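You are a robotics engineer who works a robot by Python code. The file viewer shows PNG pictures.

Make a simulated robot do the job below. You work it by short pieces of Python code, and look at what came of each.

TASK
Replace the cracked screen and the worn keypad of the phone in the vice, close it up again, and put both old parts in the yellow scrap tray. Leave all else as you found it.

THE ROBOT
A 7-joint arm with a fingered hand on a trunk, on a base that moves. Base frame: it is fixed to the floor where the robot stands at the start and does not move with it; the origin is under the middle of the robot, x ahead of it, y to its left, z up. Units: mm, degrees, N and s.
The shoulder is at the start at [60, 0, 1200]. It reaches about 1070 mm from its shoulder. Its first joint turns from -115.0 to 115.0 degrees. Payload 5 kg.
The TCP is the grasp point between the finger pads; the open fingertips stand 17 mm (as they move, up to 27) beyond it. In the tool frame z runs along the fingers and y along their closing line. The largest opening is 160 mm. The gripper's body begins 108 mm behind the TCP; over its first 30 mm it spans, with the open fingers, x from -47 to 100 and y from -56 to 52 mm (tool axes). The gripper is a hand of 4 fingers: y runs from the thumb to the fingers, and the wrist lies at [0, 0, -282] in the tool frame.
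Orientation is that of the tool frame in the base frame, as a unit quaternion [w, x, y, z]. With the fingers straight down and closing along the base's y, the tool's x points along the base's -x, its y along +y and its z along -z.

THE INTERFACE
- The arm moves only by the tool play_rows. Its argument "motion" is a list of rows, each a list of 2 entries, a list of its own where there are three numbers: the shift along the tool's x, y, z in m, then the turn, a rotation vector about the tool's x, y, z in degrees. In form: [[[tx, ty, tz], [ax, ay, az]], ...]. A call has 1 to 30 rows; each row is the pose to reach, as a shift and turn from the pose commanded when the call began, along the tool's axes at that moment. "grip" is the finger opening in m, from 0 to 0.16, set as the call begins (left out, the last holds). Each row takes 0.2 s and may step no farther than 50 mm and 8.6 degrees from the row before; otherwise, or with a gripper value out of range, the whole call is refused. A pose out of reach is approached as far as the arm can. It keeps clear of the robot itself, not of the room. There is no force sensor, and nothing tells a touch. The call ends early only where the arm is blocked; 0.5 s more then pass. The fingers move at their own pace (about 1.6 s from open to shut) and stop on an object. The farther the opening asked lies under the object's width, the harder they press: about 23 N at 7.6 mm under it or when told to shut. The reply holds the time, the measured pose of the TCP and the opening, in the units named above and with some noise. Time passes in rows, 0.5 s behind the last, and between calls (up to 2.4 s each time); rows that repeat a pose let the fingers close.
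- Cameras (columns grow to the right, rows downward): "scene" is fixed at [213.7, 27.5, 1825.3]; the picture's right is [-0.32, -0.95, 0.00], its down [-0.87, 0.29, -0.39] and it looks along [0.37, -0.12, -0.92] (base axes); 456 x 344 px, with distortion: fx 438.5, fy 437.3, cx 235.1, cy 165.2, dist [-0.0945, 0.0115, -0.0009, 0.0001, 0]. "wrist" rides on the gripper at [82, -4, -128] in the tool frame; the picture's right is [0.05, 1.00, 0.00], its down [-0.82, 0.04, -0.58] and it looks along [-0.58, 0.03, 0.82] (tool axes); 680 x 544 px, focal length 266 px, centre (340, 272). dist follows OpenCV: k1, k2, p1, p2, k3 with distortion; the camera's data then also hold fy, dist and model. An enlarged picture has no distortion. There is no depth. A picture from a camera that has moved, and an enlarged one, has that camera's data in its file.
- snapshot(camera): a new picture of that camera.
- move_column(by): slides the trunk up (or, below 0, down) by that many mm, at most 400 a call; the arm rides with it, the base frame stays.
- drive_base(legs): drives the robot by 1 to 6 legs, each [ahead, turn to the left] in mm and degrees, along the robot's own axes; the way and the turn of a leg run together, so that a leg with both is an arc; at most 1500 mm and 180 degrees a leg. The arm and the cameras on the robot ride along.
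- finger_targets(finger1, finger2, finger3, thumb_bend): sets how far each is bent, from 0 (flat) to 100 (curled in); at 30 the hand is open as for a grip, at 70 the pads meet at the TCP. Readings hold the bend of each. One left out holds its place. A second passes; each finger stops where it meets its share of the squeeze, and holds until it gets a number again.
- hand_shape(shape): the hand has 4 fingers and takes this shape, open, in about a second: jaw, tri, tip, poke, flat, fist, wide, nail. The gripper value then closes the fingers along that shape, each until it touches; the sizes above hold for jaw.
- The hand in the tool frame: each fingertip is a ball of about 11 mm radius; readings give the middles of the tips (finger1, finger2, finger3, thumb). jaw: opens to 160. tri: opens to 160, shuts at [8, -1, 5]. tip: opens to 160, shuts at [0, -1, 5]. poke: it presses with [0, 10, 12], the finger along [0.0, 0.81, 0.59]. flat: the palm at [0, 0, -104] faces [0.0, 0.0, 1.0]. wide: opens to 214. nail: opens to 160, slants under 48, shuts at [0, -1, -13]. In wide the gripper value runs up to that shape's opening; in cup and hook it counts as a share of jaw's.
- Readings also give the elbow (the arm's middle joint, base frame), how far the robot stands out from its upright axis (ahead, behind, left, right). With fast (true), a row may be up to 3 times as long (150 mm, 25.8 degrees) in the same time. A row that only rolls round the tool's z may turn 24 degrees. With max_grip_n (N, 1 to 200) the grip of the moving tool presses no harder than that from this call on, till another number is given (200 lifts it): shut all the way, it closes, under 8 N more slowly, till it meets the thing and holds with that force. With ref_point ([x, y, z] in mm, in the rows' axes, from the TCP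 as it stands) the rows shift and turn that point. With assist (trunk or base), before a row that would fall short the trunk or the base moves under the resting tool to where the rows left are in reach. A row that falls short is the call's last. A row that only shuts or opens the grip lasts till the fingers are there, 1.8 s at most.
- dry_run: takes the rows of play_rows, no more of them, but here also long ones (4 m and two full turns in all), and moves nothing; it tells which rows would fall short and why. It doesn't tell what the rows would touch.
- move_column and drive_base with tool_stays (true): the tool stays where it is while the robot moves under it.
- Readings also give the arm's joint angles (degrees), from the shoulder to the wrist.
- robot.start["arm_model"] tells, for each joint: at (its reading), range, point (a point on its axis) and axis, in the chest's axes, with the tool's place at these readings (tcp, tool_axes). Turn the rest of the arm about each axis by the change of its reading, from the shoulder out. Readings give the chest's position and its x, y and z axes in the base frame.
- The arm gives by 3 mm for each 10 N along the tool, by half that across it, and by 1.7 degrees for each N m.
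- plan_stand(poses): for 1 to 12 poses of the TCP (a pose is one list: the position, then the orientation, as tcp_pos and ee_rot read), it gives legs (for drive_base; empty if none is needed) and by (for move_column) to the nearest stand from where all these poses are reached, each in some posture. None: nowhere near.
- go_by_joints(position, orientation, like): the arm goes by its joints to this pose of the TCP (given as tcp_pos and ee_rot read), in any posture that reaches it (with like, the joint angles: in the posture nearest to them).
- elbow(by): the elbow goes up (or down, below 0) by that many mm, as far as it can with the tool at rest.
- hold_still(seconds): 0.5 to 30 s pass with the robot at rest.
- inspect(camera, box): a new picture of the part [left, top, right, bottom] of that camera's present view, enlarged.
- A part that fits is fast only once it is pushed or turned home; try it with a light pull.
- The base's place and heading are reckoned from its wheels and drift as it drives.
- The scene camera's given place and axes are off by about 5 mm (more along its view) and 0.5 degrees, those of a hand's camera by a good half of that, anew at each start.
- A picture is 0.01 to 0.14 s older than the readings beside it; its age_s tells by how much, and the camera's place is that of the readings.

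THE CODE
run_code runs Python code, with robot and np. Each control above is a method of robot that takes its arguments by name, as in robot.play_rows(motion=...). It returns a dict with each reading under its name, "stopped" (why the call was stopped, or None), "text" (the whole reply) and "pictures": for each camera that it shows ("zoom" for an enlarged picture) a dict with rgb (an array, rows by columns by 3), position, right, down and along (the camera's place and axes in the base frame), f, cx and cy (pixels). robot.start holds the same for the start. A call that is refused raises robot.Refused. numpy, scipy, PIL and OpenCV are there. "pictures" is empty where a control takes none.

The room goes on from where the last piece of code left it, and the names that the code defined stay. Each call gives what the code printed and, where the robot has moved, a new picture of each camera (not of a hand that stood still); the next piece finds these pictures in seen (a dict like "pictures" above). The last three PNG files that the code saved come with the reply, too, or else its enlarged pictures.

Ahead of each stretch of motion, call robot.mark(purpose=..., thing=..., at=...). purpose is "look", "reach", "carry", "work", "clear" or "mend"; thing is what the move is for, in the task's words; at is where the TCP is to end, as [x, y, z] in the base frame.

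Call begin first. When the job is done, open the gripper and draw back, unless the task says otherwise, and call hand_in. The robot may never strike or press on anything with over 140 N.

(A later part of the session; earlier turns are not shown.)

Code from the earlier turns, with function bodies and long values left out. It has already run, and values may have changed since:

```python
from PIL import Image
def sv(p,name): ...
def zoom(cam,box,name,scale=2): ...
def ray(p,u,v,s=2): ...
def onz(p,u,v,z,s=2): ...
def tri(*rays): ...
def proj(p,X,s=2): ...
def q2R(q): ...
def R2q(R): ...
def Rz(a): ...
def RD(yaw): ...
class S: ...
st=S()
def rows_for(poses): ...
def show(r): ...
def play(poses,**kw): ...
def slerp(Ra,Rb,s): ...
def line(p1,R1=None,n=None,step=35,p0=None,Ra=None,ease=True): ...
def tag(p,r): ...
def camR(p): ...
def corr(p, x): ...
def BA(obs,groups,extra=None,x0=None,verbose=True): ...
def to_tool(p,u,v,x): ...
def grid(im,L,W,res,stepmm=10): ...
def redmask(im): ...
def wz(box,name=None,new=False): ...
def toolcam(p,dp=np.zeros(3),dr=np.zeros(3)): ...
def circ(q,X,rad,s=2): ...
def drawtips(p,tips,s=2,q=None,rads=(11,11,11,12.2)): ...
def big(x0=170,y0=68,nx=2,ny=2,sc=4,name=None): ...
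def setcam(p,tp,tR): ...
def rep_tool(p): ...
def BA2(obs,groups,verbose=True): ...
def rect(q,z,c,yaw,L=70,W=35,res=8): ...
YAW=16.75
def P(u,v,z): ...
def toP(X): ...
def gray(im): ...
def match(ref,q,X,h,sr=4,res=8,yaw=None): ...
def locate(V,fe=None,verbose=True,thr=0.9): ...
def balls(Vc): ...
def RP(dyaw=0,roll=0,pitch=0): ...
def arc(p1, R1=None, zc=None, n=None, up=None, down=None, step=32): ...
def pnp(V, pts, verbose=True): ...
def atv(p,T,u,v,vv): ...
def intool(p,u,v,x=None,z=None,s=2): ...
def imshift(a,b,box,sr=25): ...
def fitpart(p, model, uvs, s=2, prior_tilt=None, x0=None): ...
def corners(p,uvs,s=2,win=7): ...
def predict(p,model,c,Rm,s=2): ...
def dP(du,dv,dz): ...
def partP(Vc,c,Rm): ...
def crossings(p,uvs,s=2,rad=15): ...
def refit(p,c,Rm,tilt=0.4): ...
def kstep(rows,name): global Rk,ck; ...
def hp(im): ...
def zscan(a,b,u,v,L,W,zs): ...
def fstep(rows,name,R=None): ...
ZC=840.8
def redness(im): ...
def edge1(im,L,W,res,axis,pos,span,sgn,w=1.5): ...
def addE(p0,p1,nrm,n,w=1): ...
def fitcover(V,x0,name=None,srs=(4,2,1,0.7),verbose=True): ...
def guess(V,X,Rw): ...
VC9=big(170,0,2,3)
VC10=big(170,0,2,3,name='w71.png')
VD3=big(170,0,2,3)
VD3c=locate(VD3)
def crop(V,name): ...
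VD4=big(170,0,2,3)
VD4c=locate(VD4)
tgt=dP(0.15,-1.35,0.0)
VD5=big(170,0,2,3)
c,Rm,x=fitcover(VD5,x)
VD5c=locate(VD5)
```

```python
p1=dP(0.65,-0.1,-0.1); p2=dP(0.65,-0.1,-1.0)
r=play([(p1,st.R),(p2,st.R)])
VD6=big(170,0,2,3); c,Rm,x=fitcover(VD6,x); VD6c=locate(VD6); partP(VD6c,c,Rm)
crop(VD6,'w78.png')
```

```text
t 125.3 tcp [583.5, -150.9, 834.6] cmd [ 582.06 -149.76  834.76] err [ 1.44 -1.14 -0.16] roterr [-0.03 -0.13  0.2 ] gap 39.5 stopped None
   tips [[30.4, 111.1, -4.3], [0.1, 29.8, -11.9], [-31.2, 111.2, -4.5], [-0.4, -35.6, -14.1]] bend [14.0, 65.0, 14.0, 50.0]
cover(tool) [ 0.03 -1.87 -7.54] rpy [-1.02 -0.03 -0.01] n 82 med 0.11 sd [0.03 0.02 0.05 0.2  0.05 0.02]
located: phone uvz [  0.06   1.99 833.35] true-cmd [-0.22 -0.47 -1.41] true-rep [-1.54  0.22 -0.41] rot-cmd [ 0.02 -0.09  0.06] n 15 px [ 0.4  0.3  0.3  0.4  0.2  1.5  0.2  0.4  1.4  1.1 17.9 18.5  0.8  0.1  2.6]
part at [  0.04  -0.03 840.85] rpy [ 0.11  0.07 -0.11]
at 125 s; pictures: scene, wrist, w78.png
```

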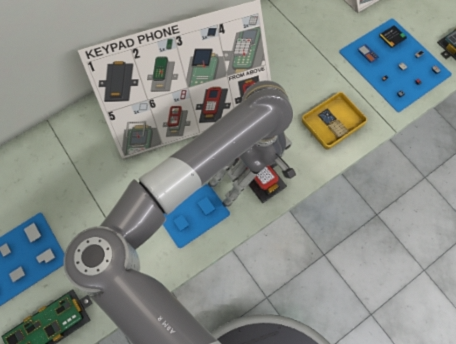

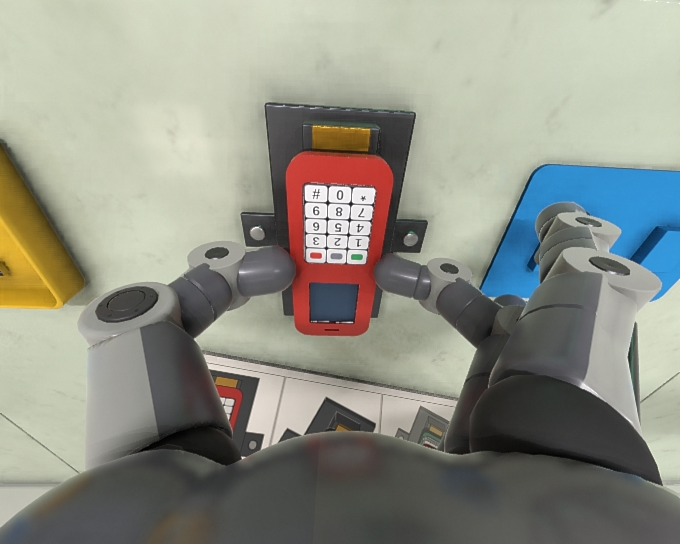

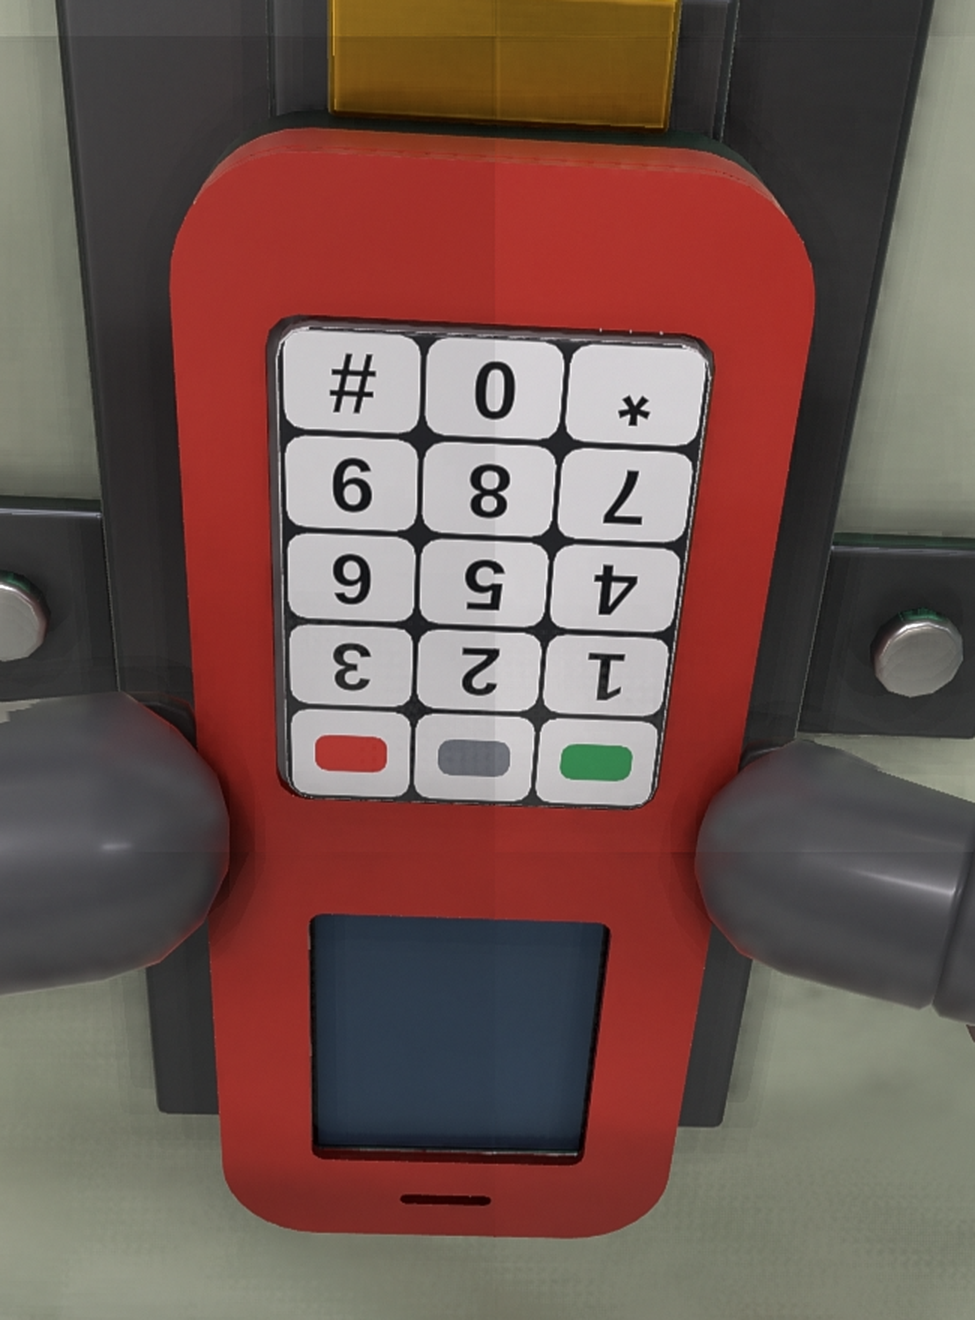

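```python
p_seat=st.p.copy()
robot.mark(purpose='work',thing='red cover',at=[float(v) for v in dP(0,0,-5)])
r=play([(dP(0,0,-2.5),st.R),(dP(0,0,-5),st.R)])
VD7=big(170,0,2,3); c,Rm,x=fitcover(VD7,x); VD7c=locate(VD7); partP(VD7c,c,Rm)
crop(VD7,'w79.png')
```

```text
t 126.0 tcp [582.8, -151.6, 831.4] cmd [ 582.06 -149.76  829.76] err [ 0.74 -1.84  1.64] roterr [-0.12 -0.25  0.09] gap 40.8 stopped None
   tips [[30.4, 111.1, -4.3], [0.2, 30.2, -13.6], [-31.2, 111.2, -4.5], [0.2, -33.6, -13.9]] bend [14.0, 65.0, 14.0, 50.0]
cover(tool) [ 0.27 -1.61 -8.82] rpy [-0.98  0.01  0.01] n 82 med 0.11 sd [0.03 0.02 0.05 0.2  0.05 0.02]
located: phone uvz [  0.3    1.74 832.04] true-cmd [ 0.02 -0.72  2.29] true-rep [-0.03  0.85  0.67] rot-cmd [-0.03 -0.12  0.04] n 13 px [0.4 0.2 0.4 0.4 0.2 2.2 0.3 0.4 1.4 1.1 0.9 0.1 2.6]
part at [  0.03  -0.04 840.83] rpy [ 0.11  0.08 -0.11]
at 126 s; pictures: scene, wrist, w79.png
```

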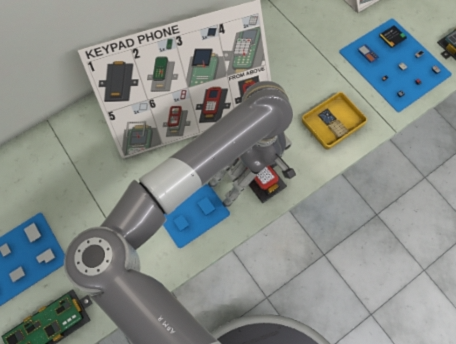

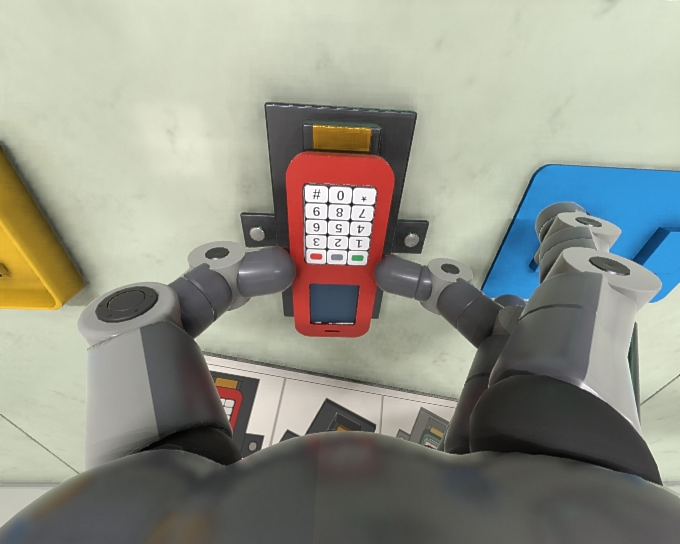

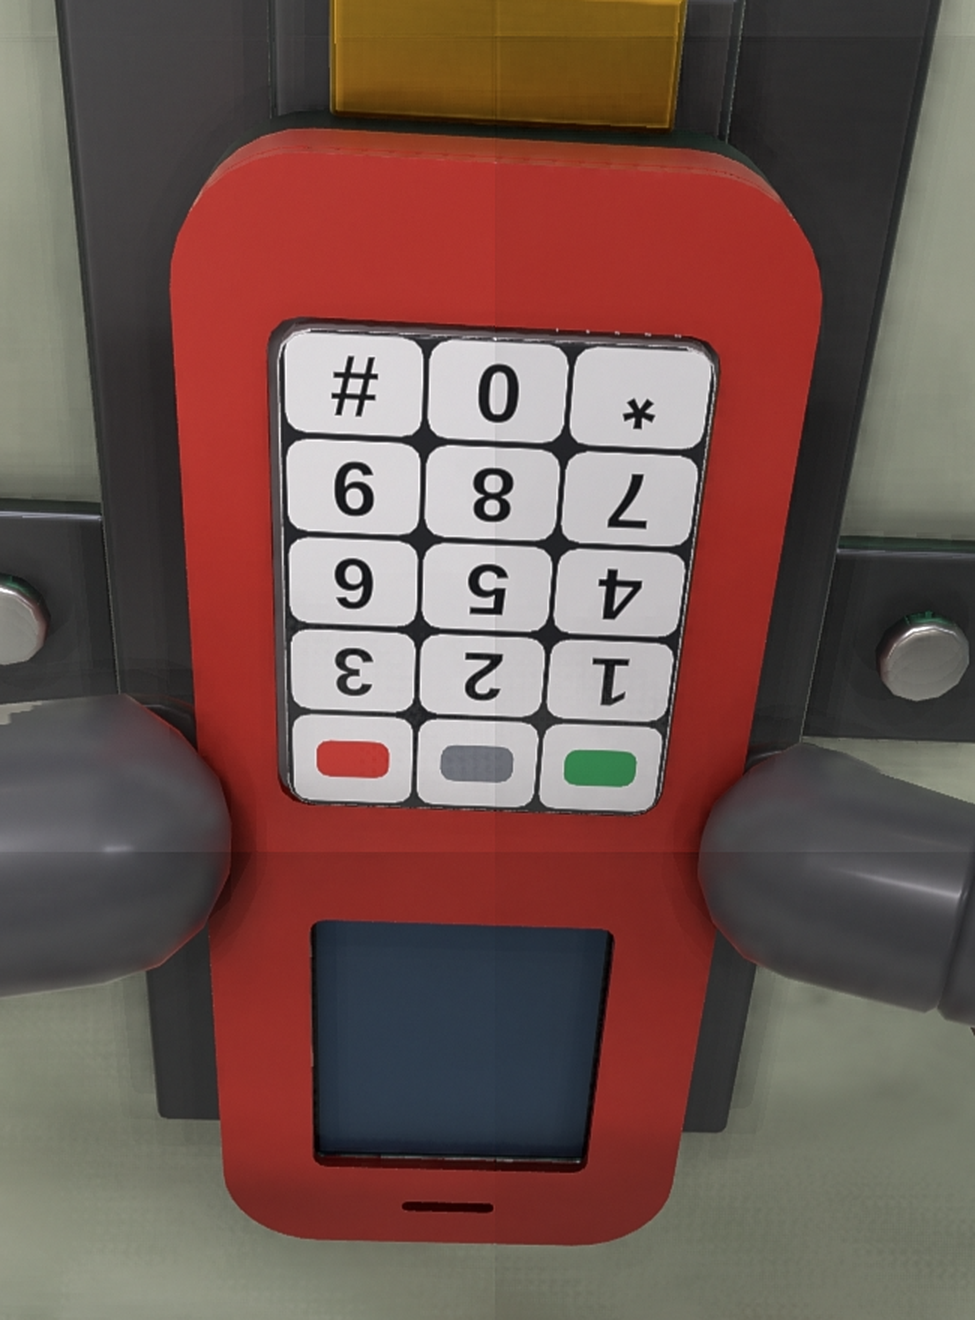

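```python
robot.mark(purpose='work',thing='red cover',at=[float(v) for v in p_seat+[0,0,2.8]])
r=play([(p_seat+[0,0,-0.5],st.R),(p_seat+[0,0,2.8],st.R)])
VD8=big(170,0,2,3); c,Rm,x=fitcover(VD8,x); VD8c=locate(VD8); partP(VD8c,c,Rm)
crop(VD8,'w80.png')
```

```text
t 126.7 tcp [583.9, -151.6, 835.7] cmd [ 582.06 -149.76  837.56] err [ 1.84 -1.84 -1.86] roterr [-0.03 -0.12  0.09] gap 38.8 stopped None
   tips [[30.4, 111.1, -4.3], [-0.3, 29.2, -11.5], [-31.2, 111.2, -4.5], [0.2, -33.6, -13.9]] bend [14.0, 66.0, 14.0, 50.0]
cover(tool) [ 0.82 -1.96 -5.16] rpy [-0.96  0.01  0.  ] n 83 med 0.09 sd [0.03 0.02 0.05 0.21 0.05 0.02]
located: phone uvz [  0.84   2.03 835.72] true-cmd [ 0.56 -0.44 -1.83] true-rep [-0.02 -0.07 -0.52] rot-cmd [-0.05 -0.13  0.05] n 15 px [ 0.4  0.1  0.3  0.4  0.2  0.5  0.4  0.4  1.1  1.  17.7  1.   0.2  3.3  2.5]
part at [  0.02  -0.03 840.84] rpy [ 0.11  0.06 -0.1 ]
at 127 s; pictures: scene, wrist, w80.png
```

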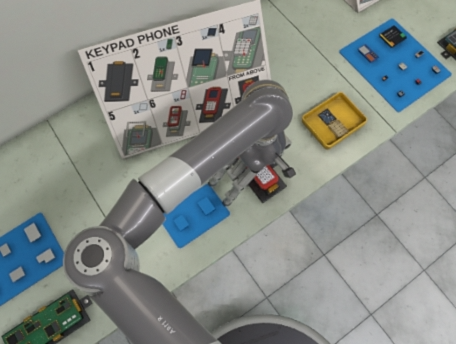

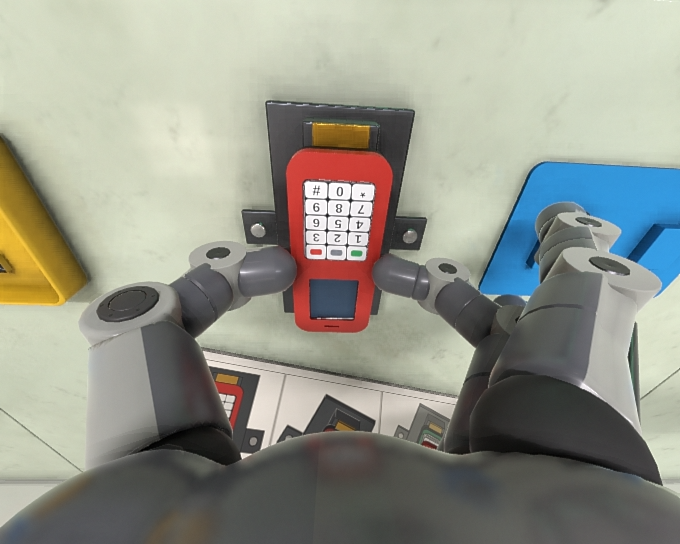

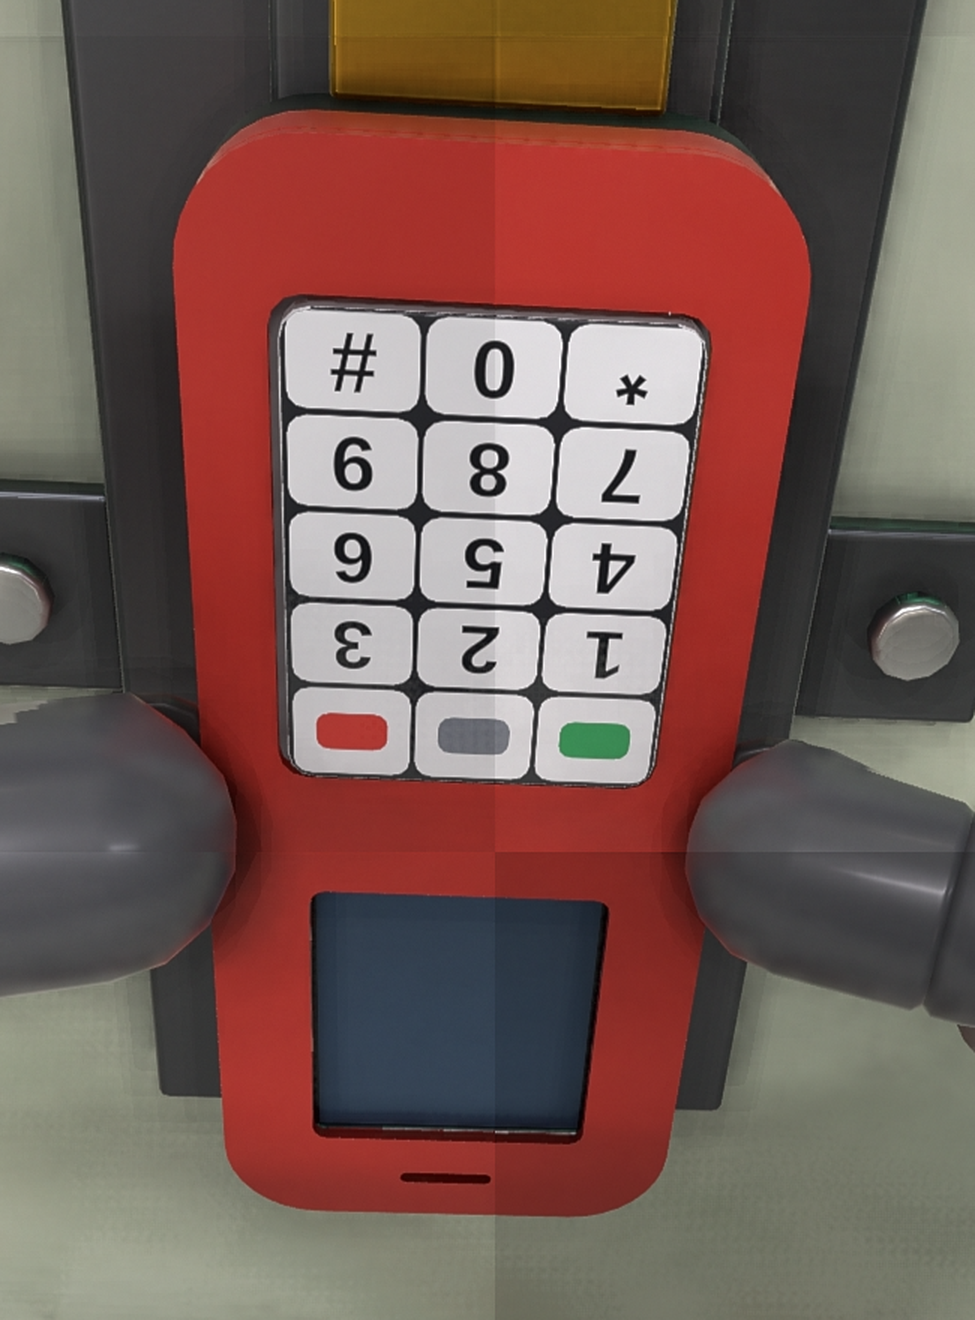

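```python
r=play([(dP(0,0,1.5),st.R)])
VD9=big(170,0,2,3); c,Rm,x=fitcover(VD9,x); VD9c=locate(VD9); partP(VD9c,c,Rm)
crop(VD9,'w81.png')
```

```text
t 127.4 tcp [583.5, -150.9, 837.8] cmd [ 582.06 -149.76  839.06] err [ 1.44 -1.14 -1.26] roterr [-0.03 -0.12  0.09] gap 37.1 stopped None
   tips [[30.1, 109.7, -3.9], [0.4, 28.6, -11.1], [-30.5, 108.5, -3.5], [0.7, -33.4, -13.1]] bend [14.0, 65.0, 15.0, 50.0]
cover(tool) [ 0.81 -1.62 -4.07] rpy [-0.91 -0.05 -0.  ] n 81 med 0.1 sd [0.03 0.02 0.05 0.21 0.05 0.02]
located: phone uvz [  0.8    1.66 836.83] true-cmd [ 0.52 -0.8  -2.22] true-rep [-1.36  0.78 -0.76] rot-cmd [-0.03 -0.11  0.07] n 15 px [ 0.4  0.1  0.3  0.3  0.2  0.6  0.3  0.4  1.1  0.9 17.4  0.9  0.2  3.3  2.4]
part at [ -0.01  -0.03 840.87] rpy [ 0.18  0.03 -0.09]
at 127 s; pictures: scene, wrist, w81.png
```

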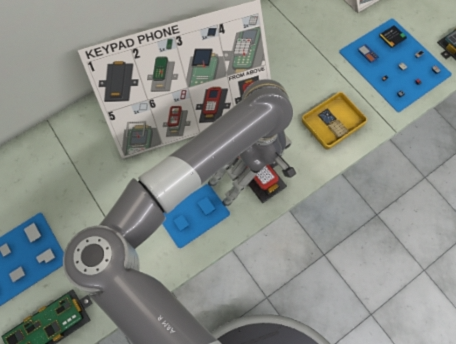

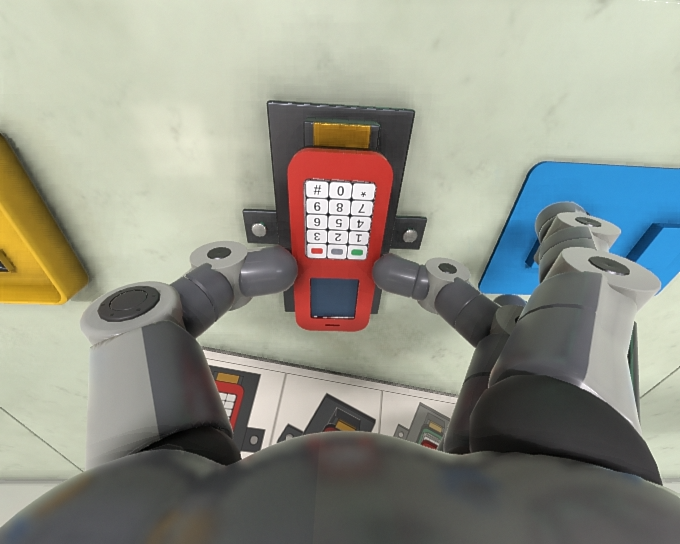

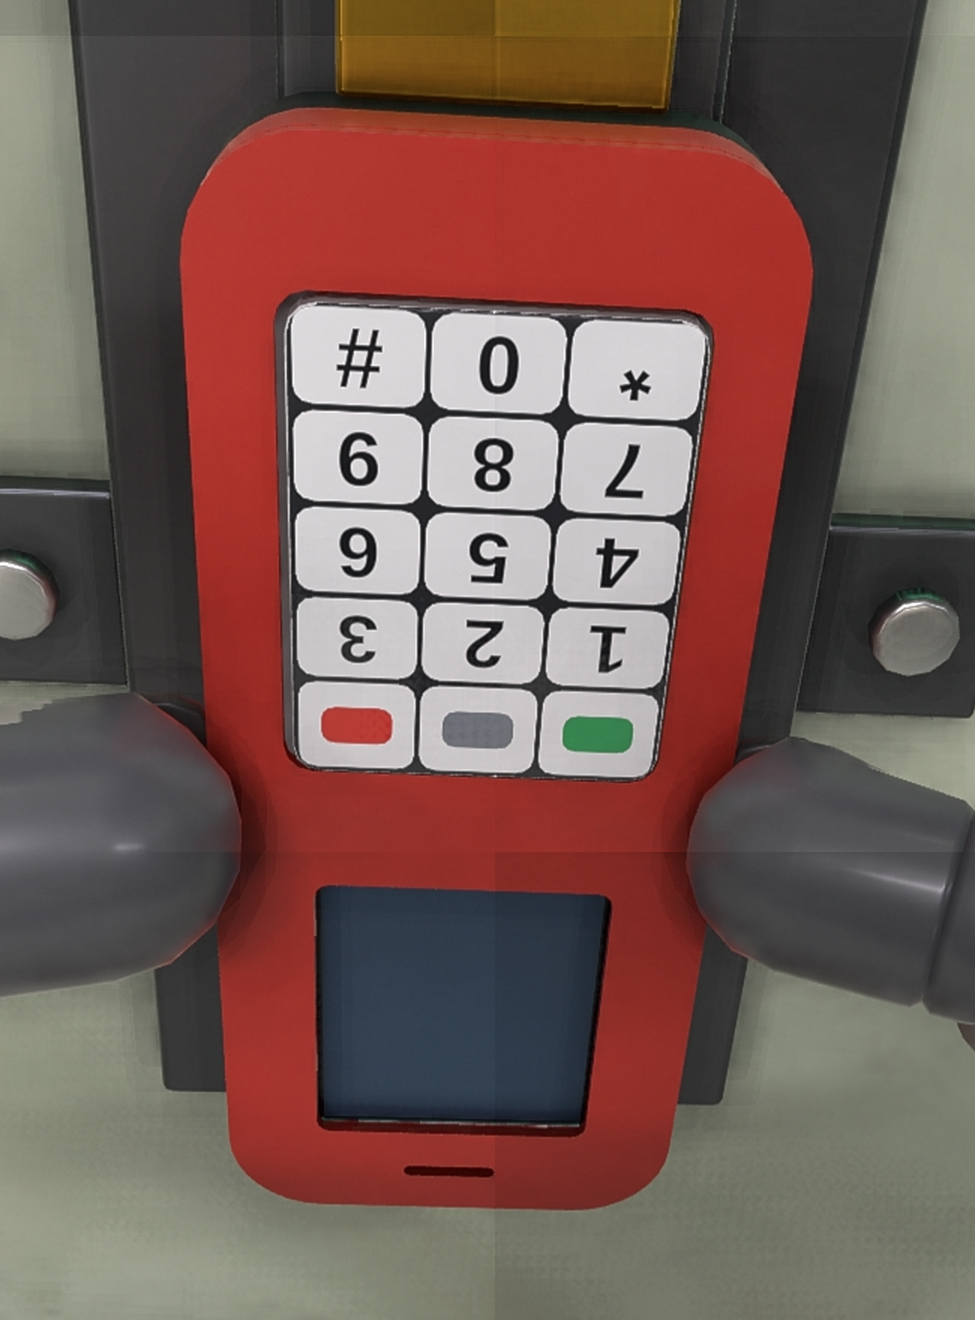

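```python
a=wz([270,235,320,275],'w82.png'); b=wz([350,240,400,280],'w83.png')
def tipgap(V):
    a=redness(V['rgb']); out=[]
    for (x0,x1,side) in ((470,560,0),(780,860,1)):
        xs=[]
        for y in range(1040,1130):
            row=a[y,x0:x1]>45
            if row.any(): xs.append(x0+(np.argmax(row) if side==0 else len(row)-np.argmax(row[::-1])))
        out.append(max(xs) if side==0 else min(xs))
    return out,round((out[1]-out[0])/7.6,2)
for n,V in [('bench',VC9),('lift',VC10),('carry',VD3),('seat',VD6),('press',VD7),('pull1',VD8),('pull2',VD9)]: print(n,tipgap(V))
```

```text
bench ([np.int64(505), np.int64(820)], np.float64(41.45))
lift ([np.int64(507), np.int64(816)], np.float64(40.66))
carry ([np.int64(512), np.int64(815)], np.float64(39.87))
seat ([np.int64(514), np.int64(813)], np.float64(39.34))
press ([np.int64(513), np.int64(814)], np.float64(39.61))
pull1 ([np.int64(517), np.int64(806)], np.float64(38.03))
pull2 ([np.int64(523), np.int64(807)], np.float64(37.37))
at 127 s; pictures: w82.png, w83.png
```

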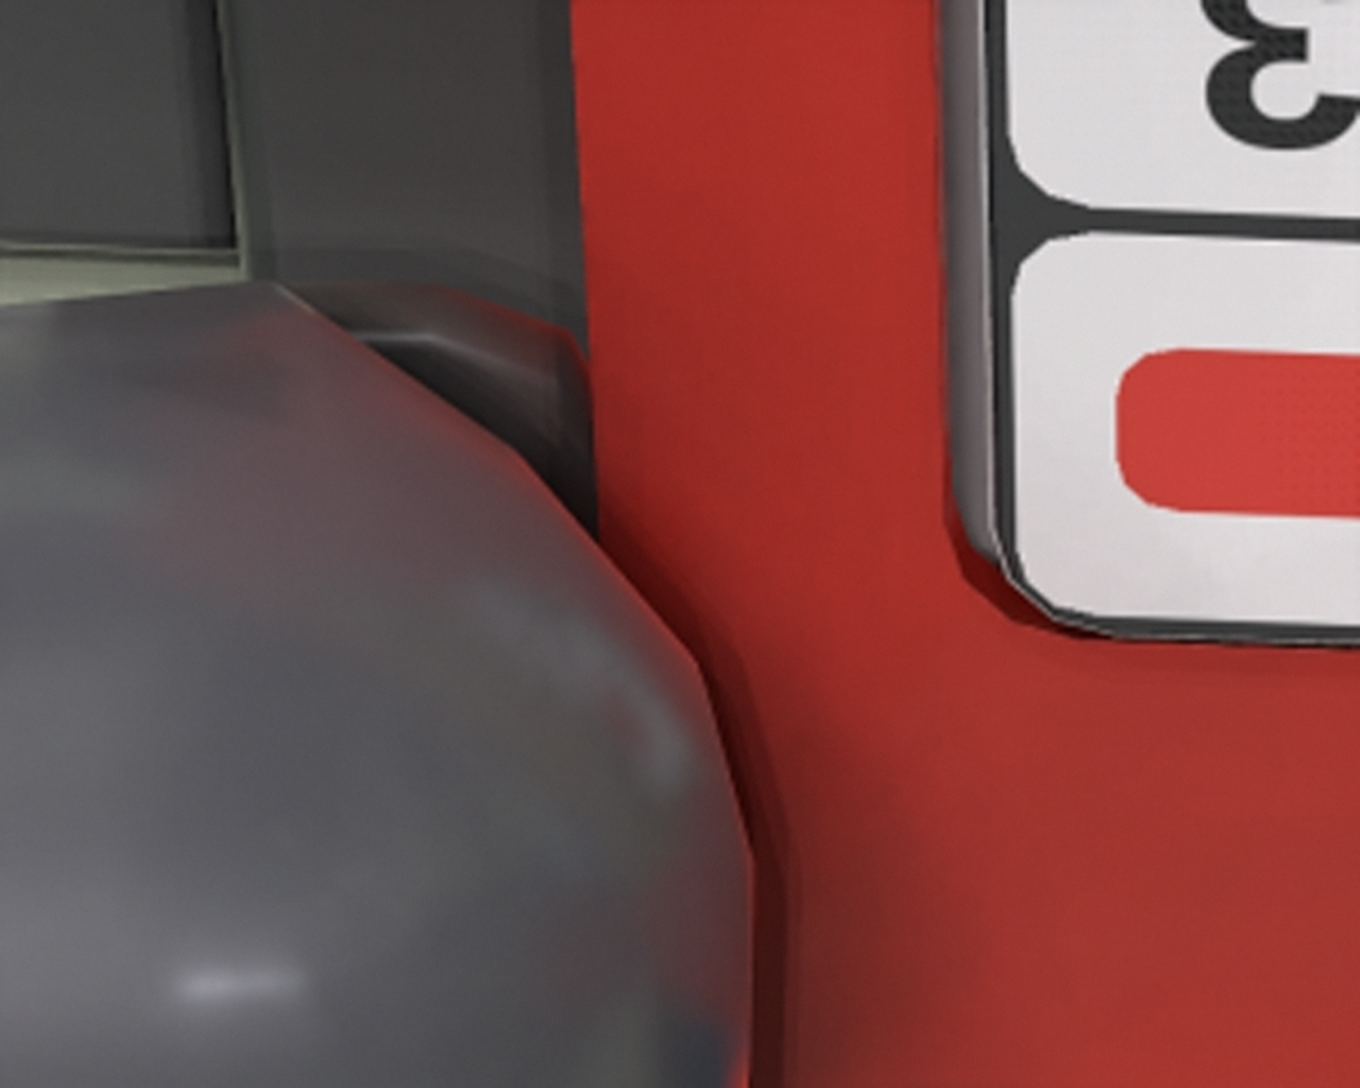

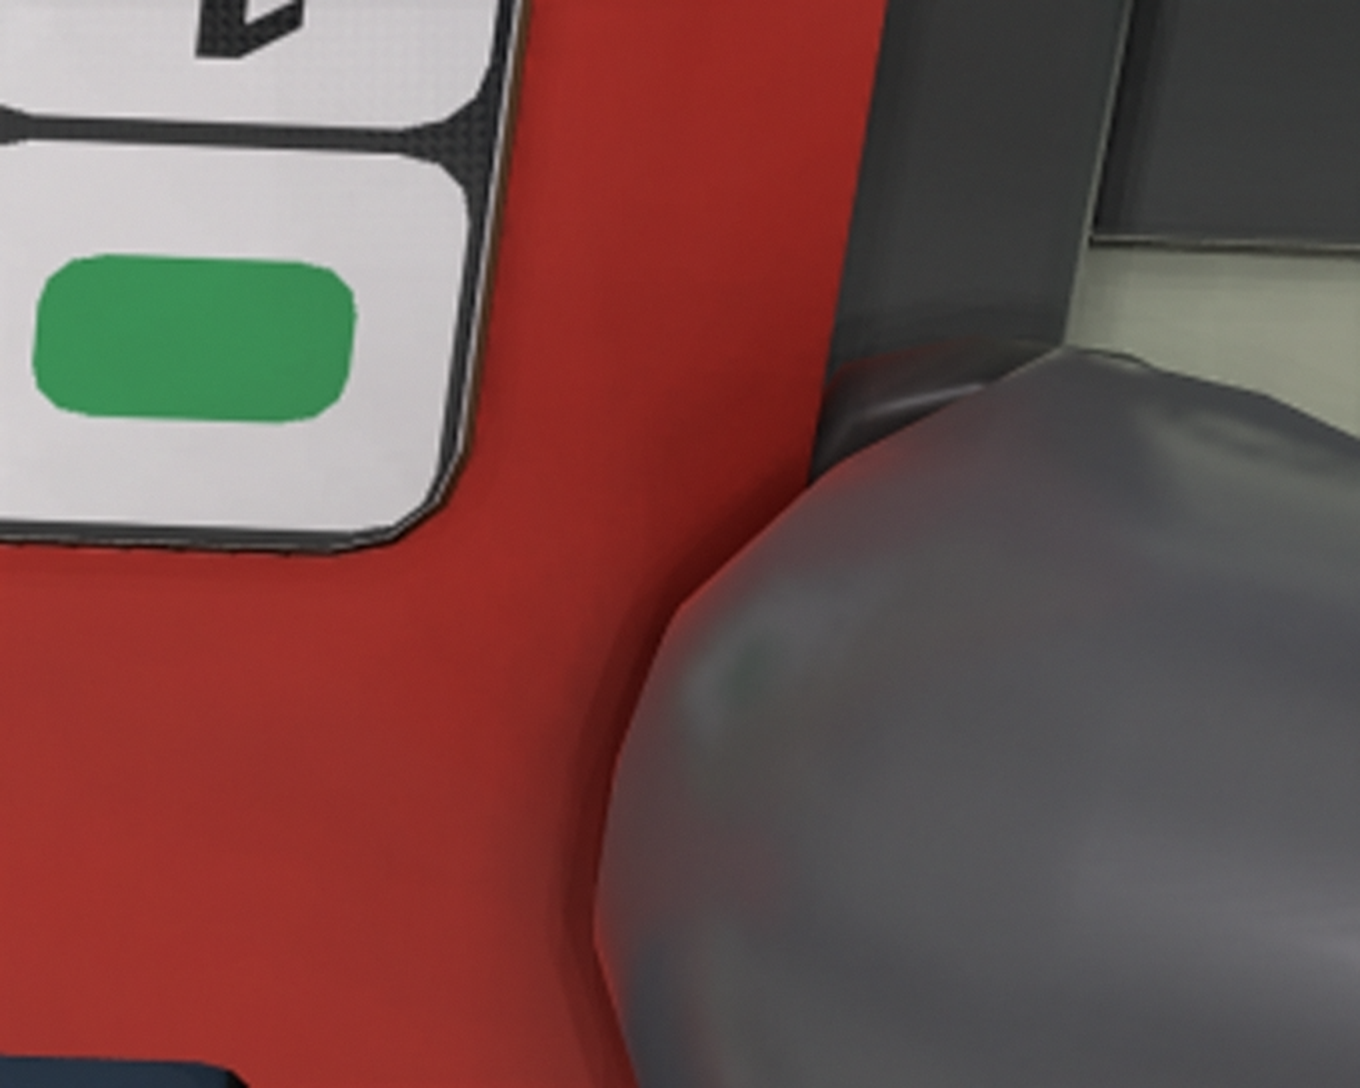

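```python
r=play([(dP(0,0,1.3),st.R)])
VD10=big(170,0,2,3); c,Rm,x=fitcover(VD10,x); VD10c=locate(VD10); partP(VD10c,c,Rm); print(tipgap(VD10))
crop(VD10,'w84.png')
```

```text
t 128.1 tcp [583.5, -150.9, 838.1] cmd [ 582.06 -149.76  840.36] err [ 1.44 -1.14 -2.26] roterr [-0.03 -0.12  0.09] gap 36.5 stopped None
   tips [[30.4, 97.7, 3.8], [0.4, 28.6, -11.1], [-29.9, 97.2, 3.0], [0.7, -33.4, -13.1]] bend [24.0, 65.0, 25.0, 50.0]
cover(tool) [ 0.82 -1.56 -3.48] rpy [-0.96 -0.09  0.  ] n 83 med 0.09 sd [0.03 0.02 0.05 0.21 0.05 0.02]
located: phone uvz [  0.8   1.6 837.4] true-cmd [ 0.52 -0.87 -2.96] true-rep [-1.41  0.59 -0.53] rot-cmd [-0.05 -0.08  0.06] n 14 px [0.4 0.2 0.2 0.2 0.3 0.6 0.4 0.4 1.1 0.8 0.9 0.2 3.2 2.4]
part at [ -0.02  -0.03 840.85] rpy [ 0.11  0.03 -0.1 ]
([np.int64(526), np.int64(807)], np.float64(36.97))
at 128 s; pictures: scene, wrist, w84.png
```

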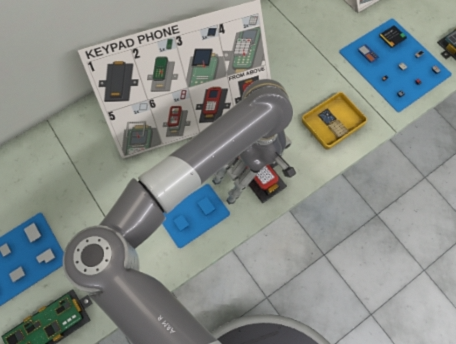

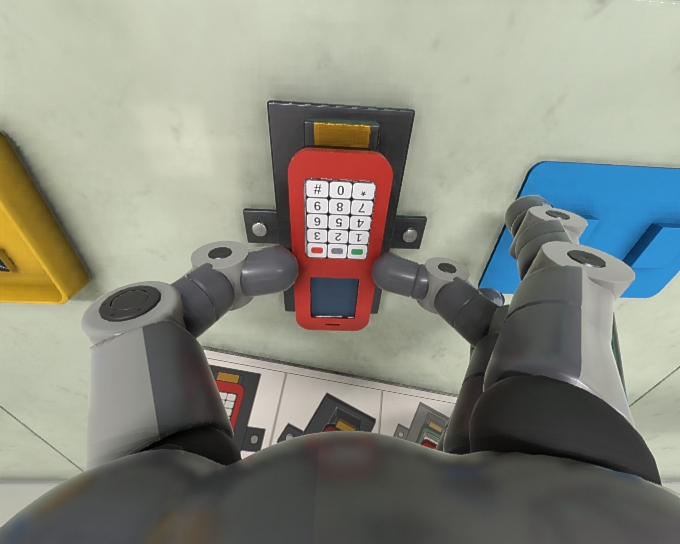

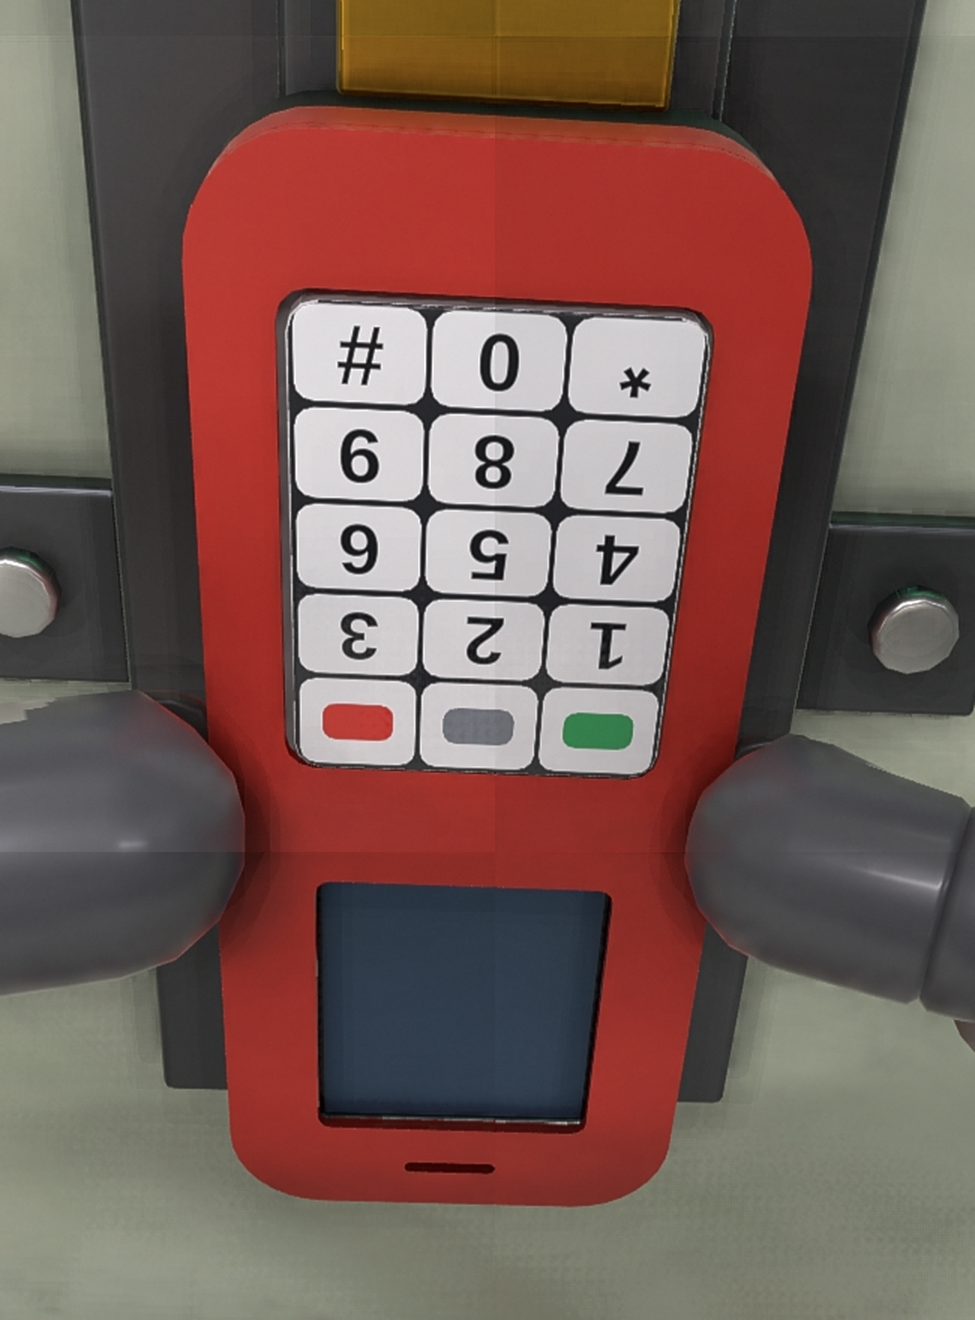

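```python
p0=st.p.copy(); R_0=st.R.copy()
pre=[(dP(0,0,-1.0),st.R),(dP(0,0,0.5),st.R)]
st.p=pre[-1][0].copy(); tgt=P(-45,0,990)
body=arc(tgt,RP(0,0,0),up=70,down=-30); st.p=p0
d=robot.dry_run(motion=rows_for(pre+body)); print(d['text'][:200])
print(np.round([toP(p) for p,_ in pre+body],1))
if 'every row is in reach' in d['text']:
    robot.mark(purpose='clear',thing='red cover',at=[float(v) for v in tgt])
    r=play(pre+body,grip=0.12)
    VF=big(170,68,2,2,name='w85.png')
```

```text
every row is in reach
fingertips at the last pose, as now bent (base frame): [[483.0, -81.0, 985.0], [532.0, -139.0, 999.0], [541.0, -65.0, 985.0], [550.0, -198.0, 1001.0]]
[[  0.3   2.5 839.4]
 [  0.3   2.5 840.9]
 [  0.1   2.5 847.6]
 [ -1.5   2.4 865.3]
 [ -6.9   2.1 889.9]
 [-16.6   1.5 917.1]
 [-28.5   0.9 943.4]
 [-39.    0.3 966.3]
 [-44.3   0.  983.3]
 [-45.   -0.  990. ]]
t 130.6 tcp [540.9, -166.0, 986.7] cmd [ 539.41 -165.17  990.  ] err [ 1.49 -0.83 -3.3 ] roterr [-0.11 -0.02  0.05] gap 119.1 stopped None
   tips [[30.0, 125.8, -14.7], [-0.4, 70.0, 5.6], [-30.1, 125.2, -15.5], [0.2, -71.6, 4.1]] bend [1.0, 40.0, 1.0, 40.0]
at 131 s; pictures: scene, wrist, w85.png
```

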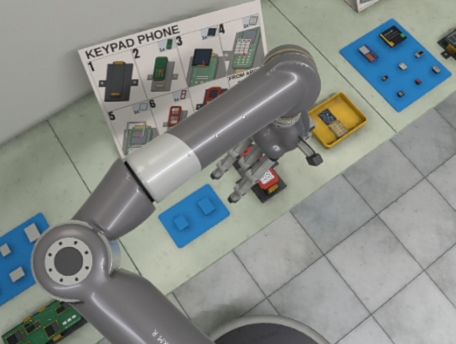

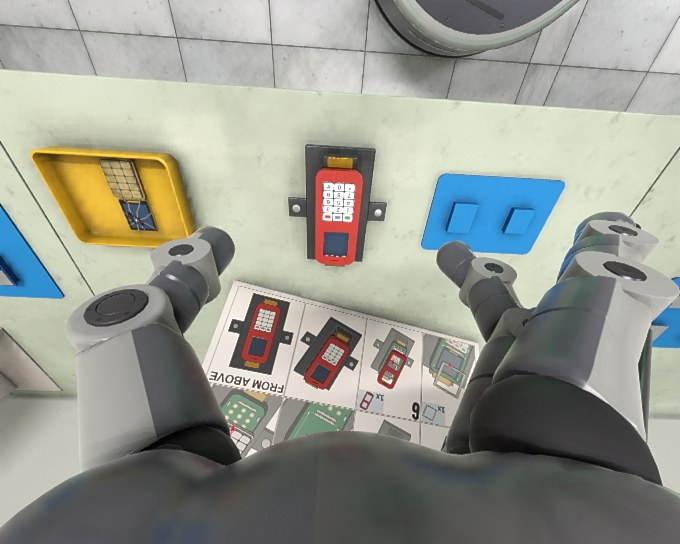

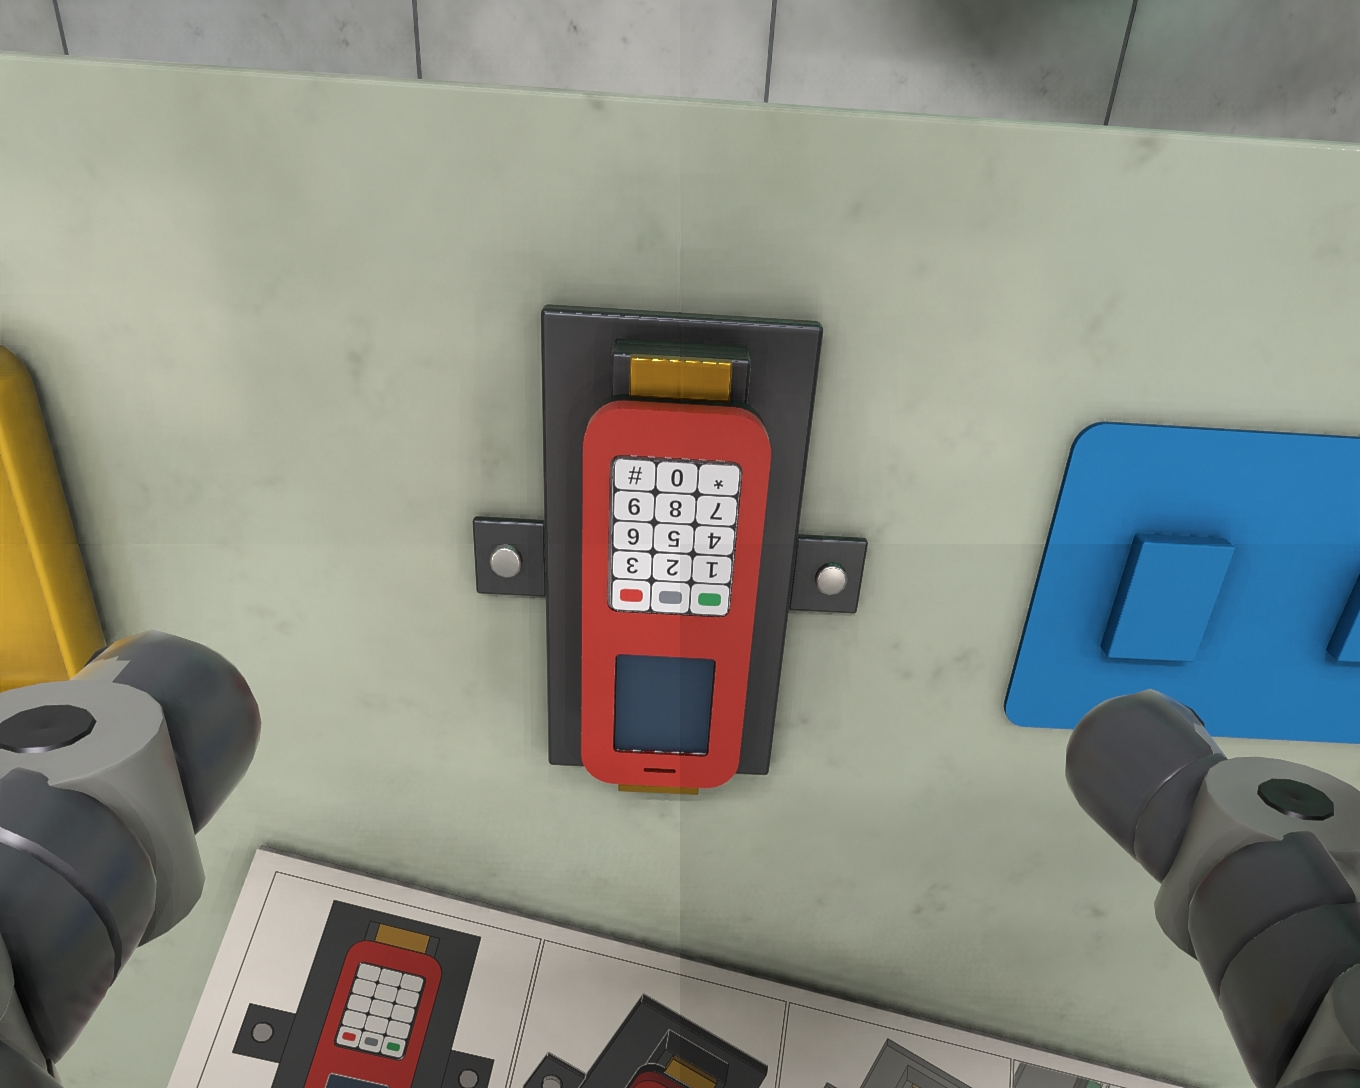

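```python
VFc=locate(VF,thr=0.85); c,Rm,x=fitcover(VF,guess(VFc,P(0,0,ZC),Rz(YAW))); partP(VFc,c,Rm)
wz([20,120,210,272],'w86.png')
a=robot.start['pictures']['scene']['rgb']; b=robot.snapshot(camera='scene')['pictures']['scene']['rgb']
Image.fromarray(np.hstack([a,b])).resize((1824,688),Image.LANCZOS).save('cmp.png')
```

```text
located: phone uvz [-44.96  -0.15 987.26] true-cmd [ 0.04 -0.15 -2.74] true-rep [ 0.23  0.04 -1.97] rot-cmd [-0.01  0.1   0.03] n 15 px [0.6 0.5 0.1 0.3 0.2 0.1 0.1 0.1 0.9 0.7 6.9 0.2 0.1 2.2 1.2]
cover(tool) [-45.41   0.05 146.96] rpy [ 0.23  0.07 -0.09] n 87 med 0.12 sd [0.11 0.03 0.25 0.59 0.14 0.04]
part at [  0.19  -0.1  840.22] rpy [ 0.22  0.18 -0.06]
at 131 s; pictures: w86.png, cmp.png
```

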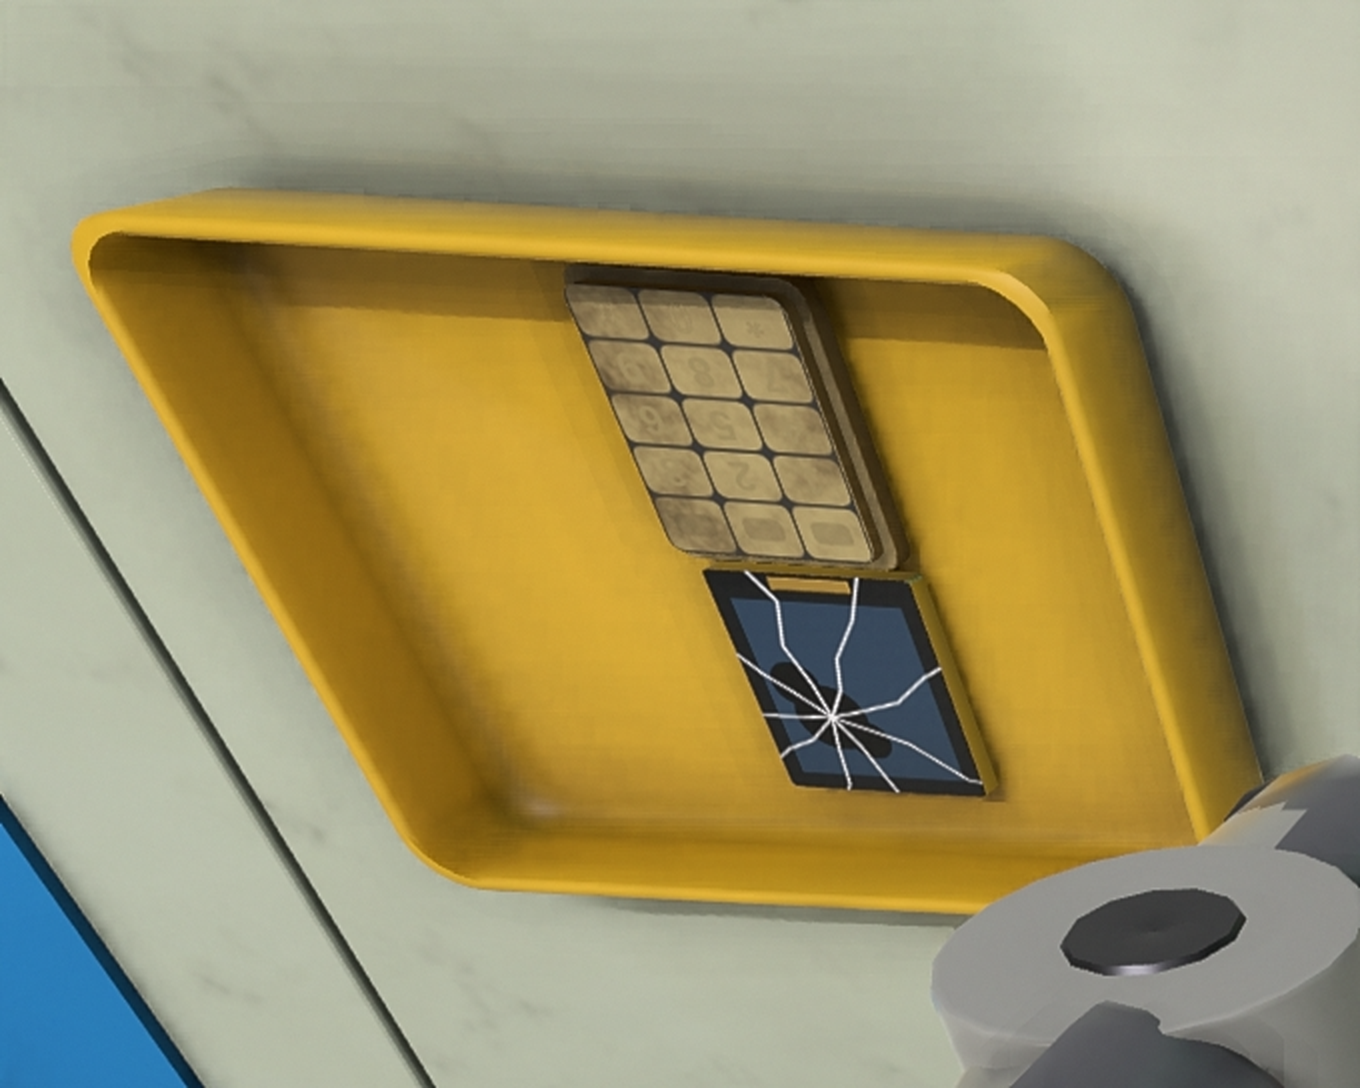

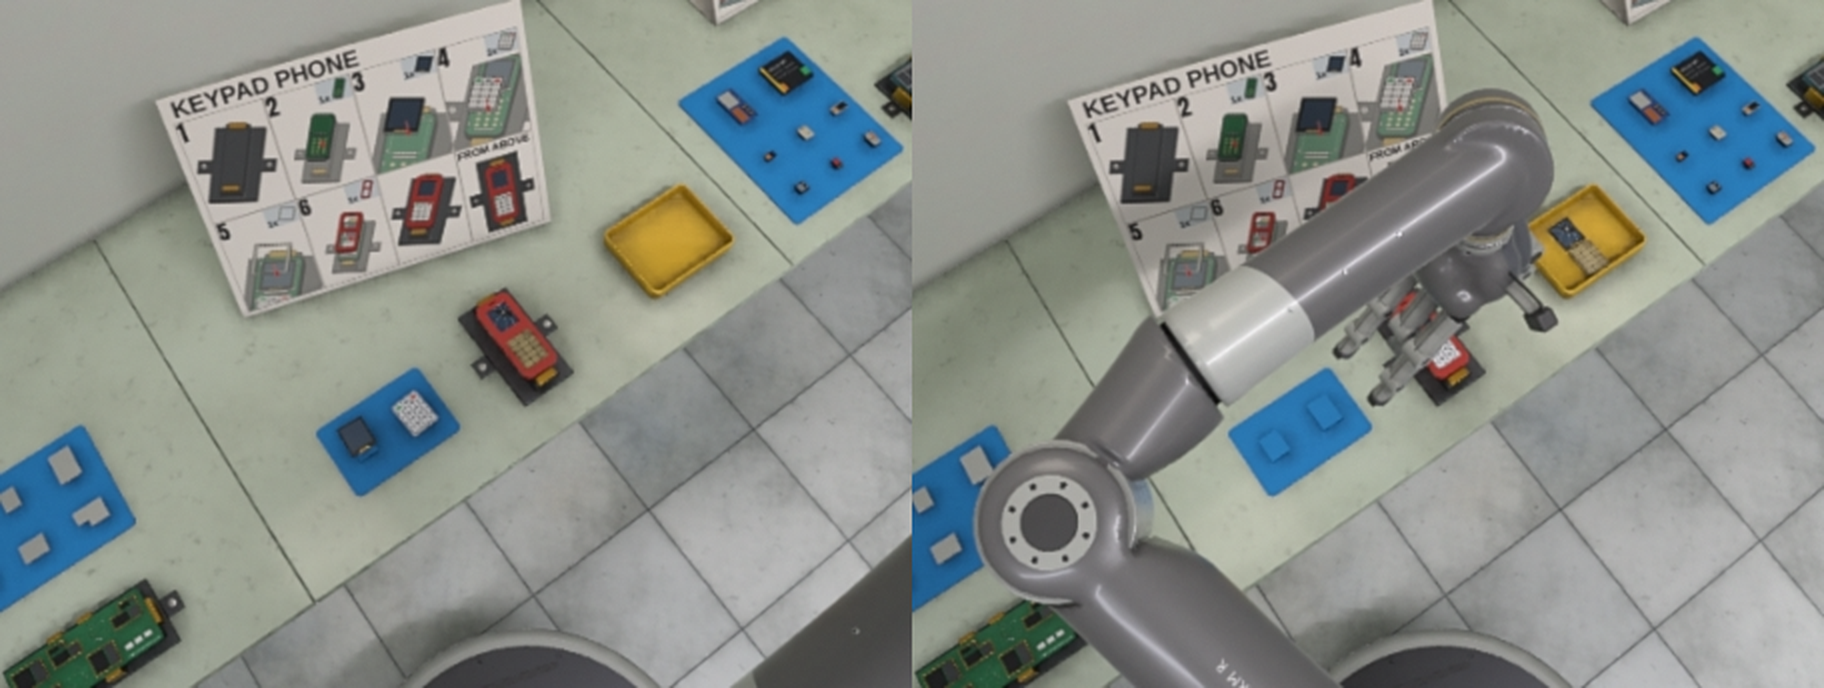

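Request:
hand_in()

```text
Handed in.
```

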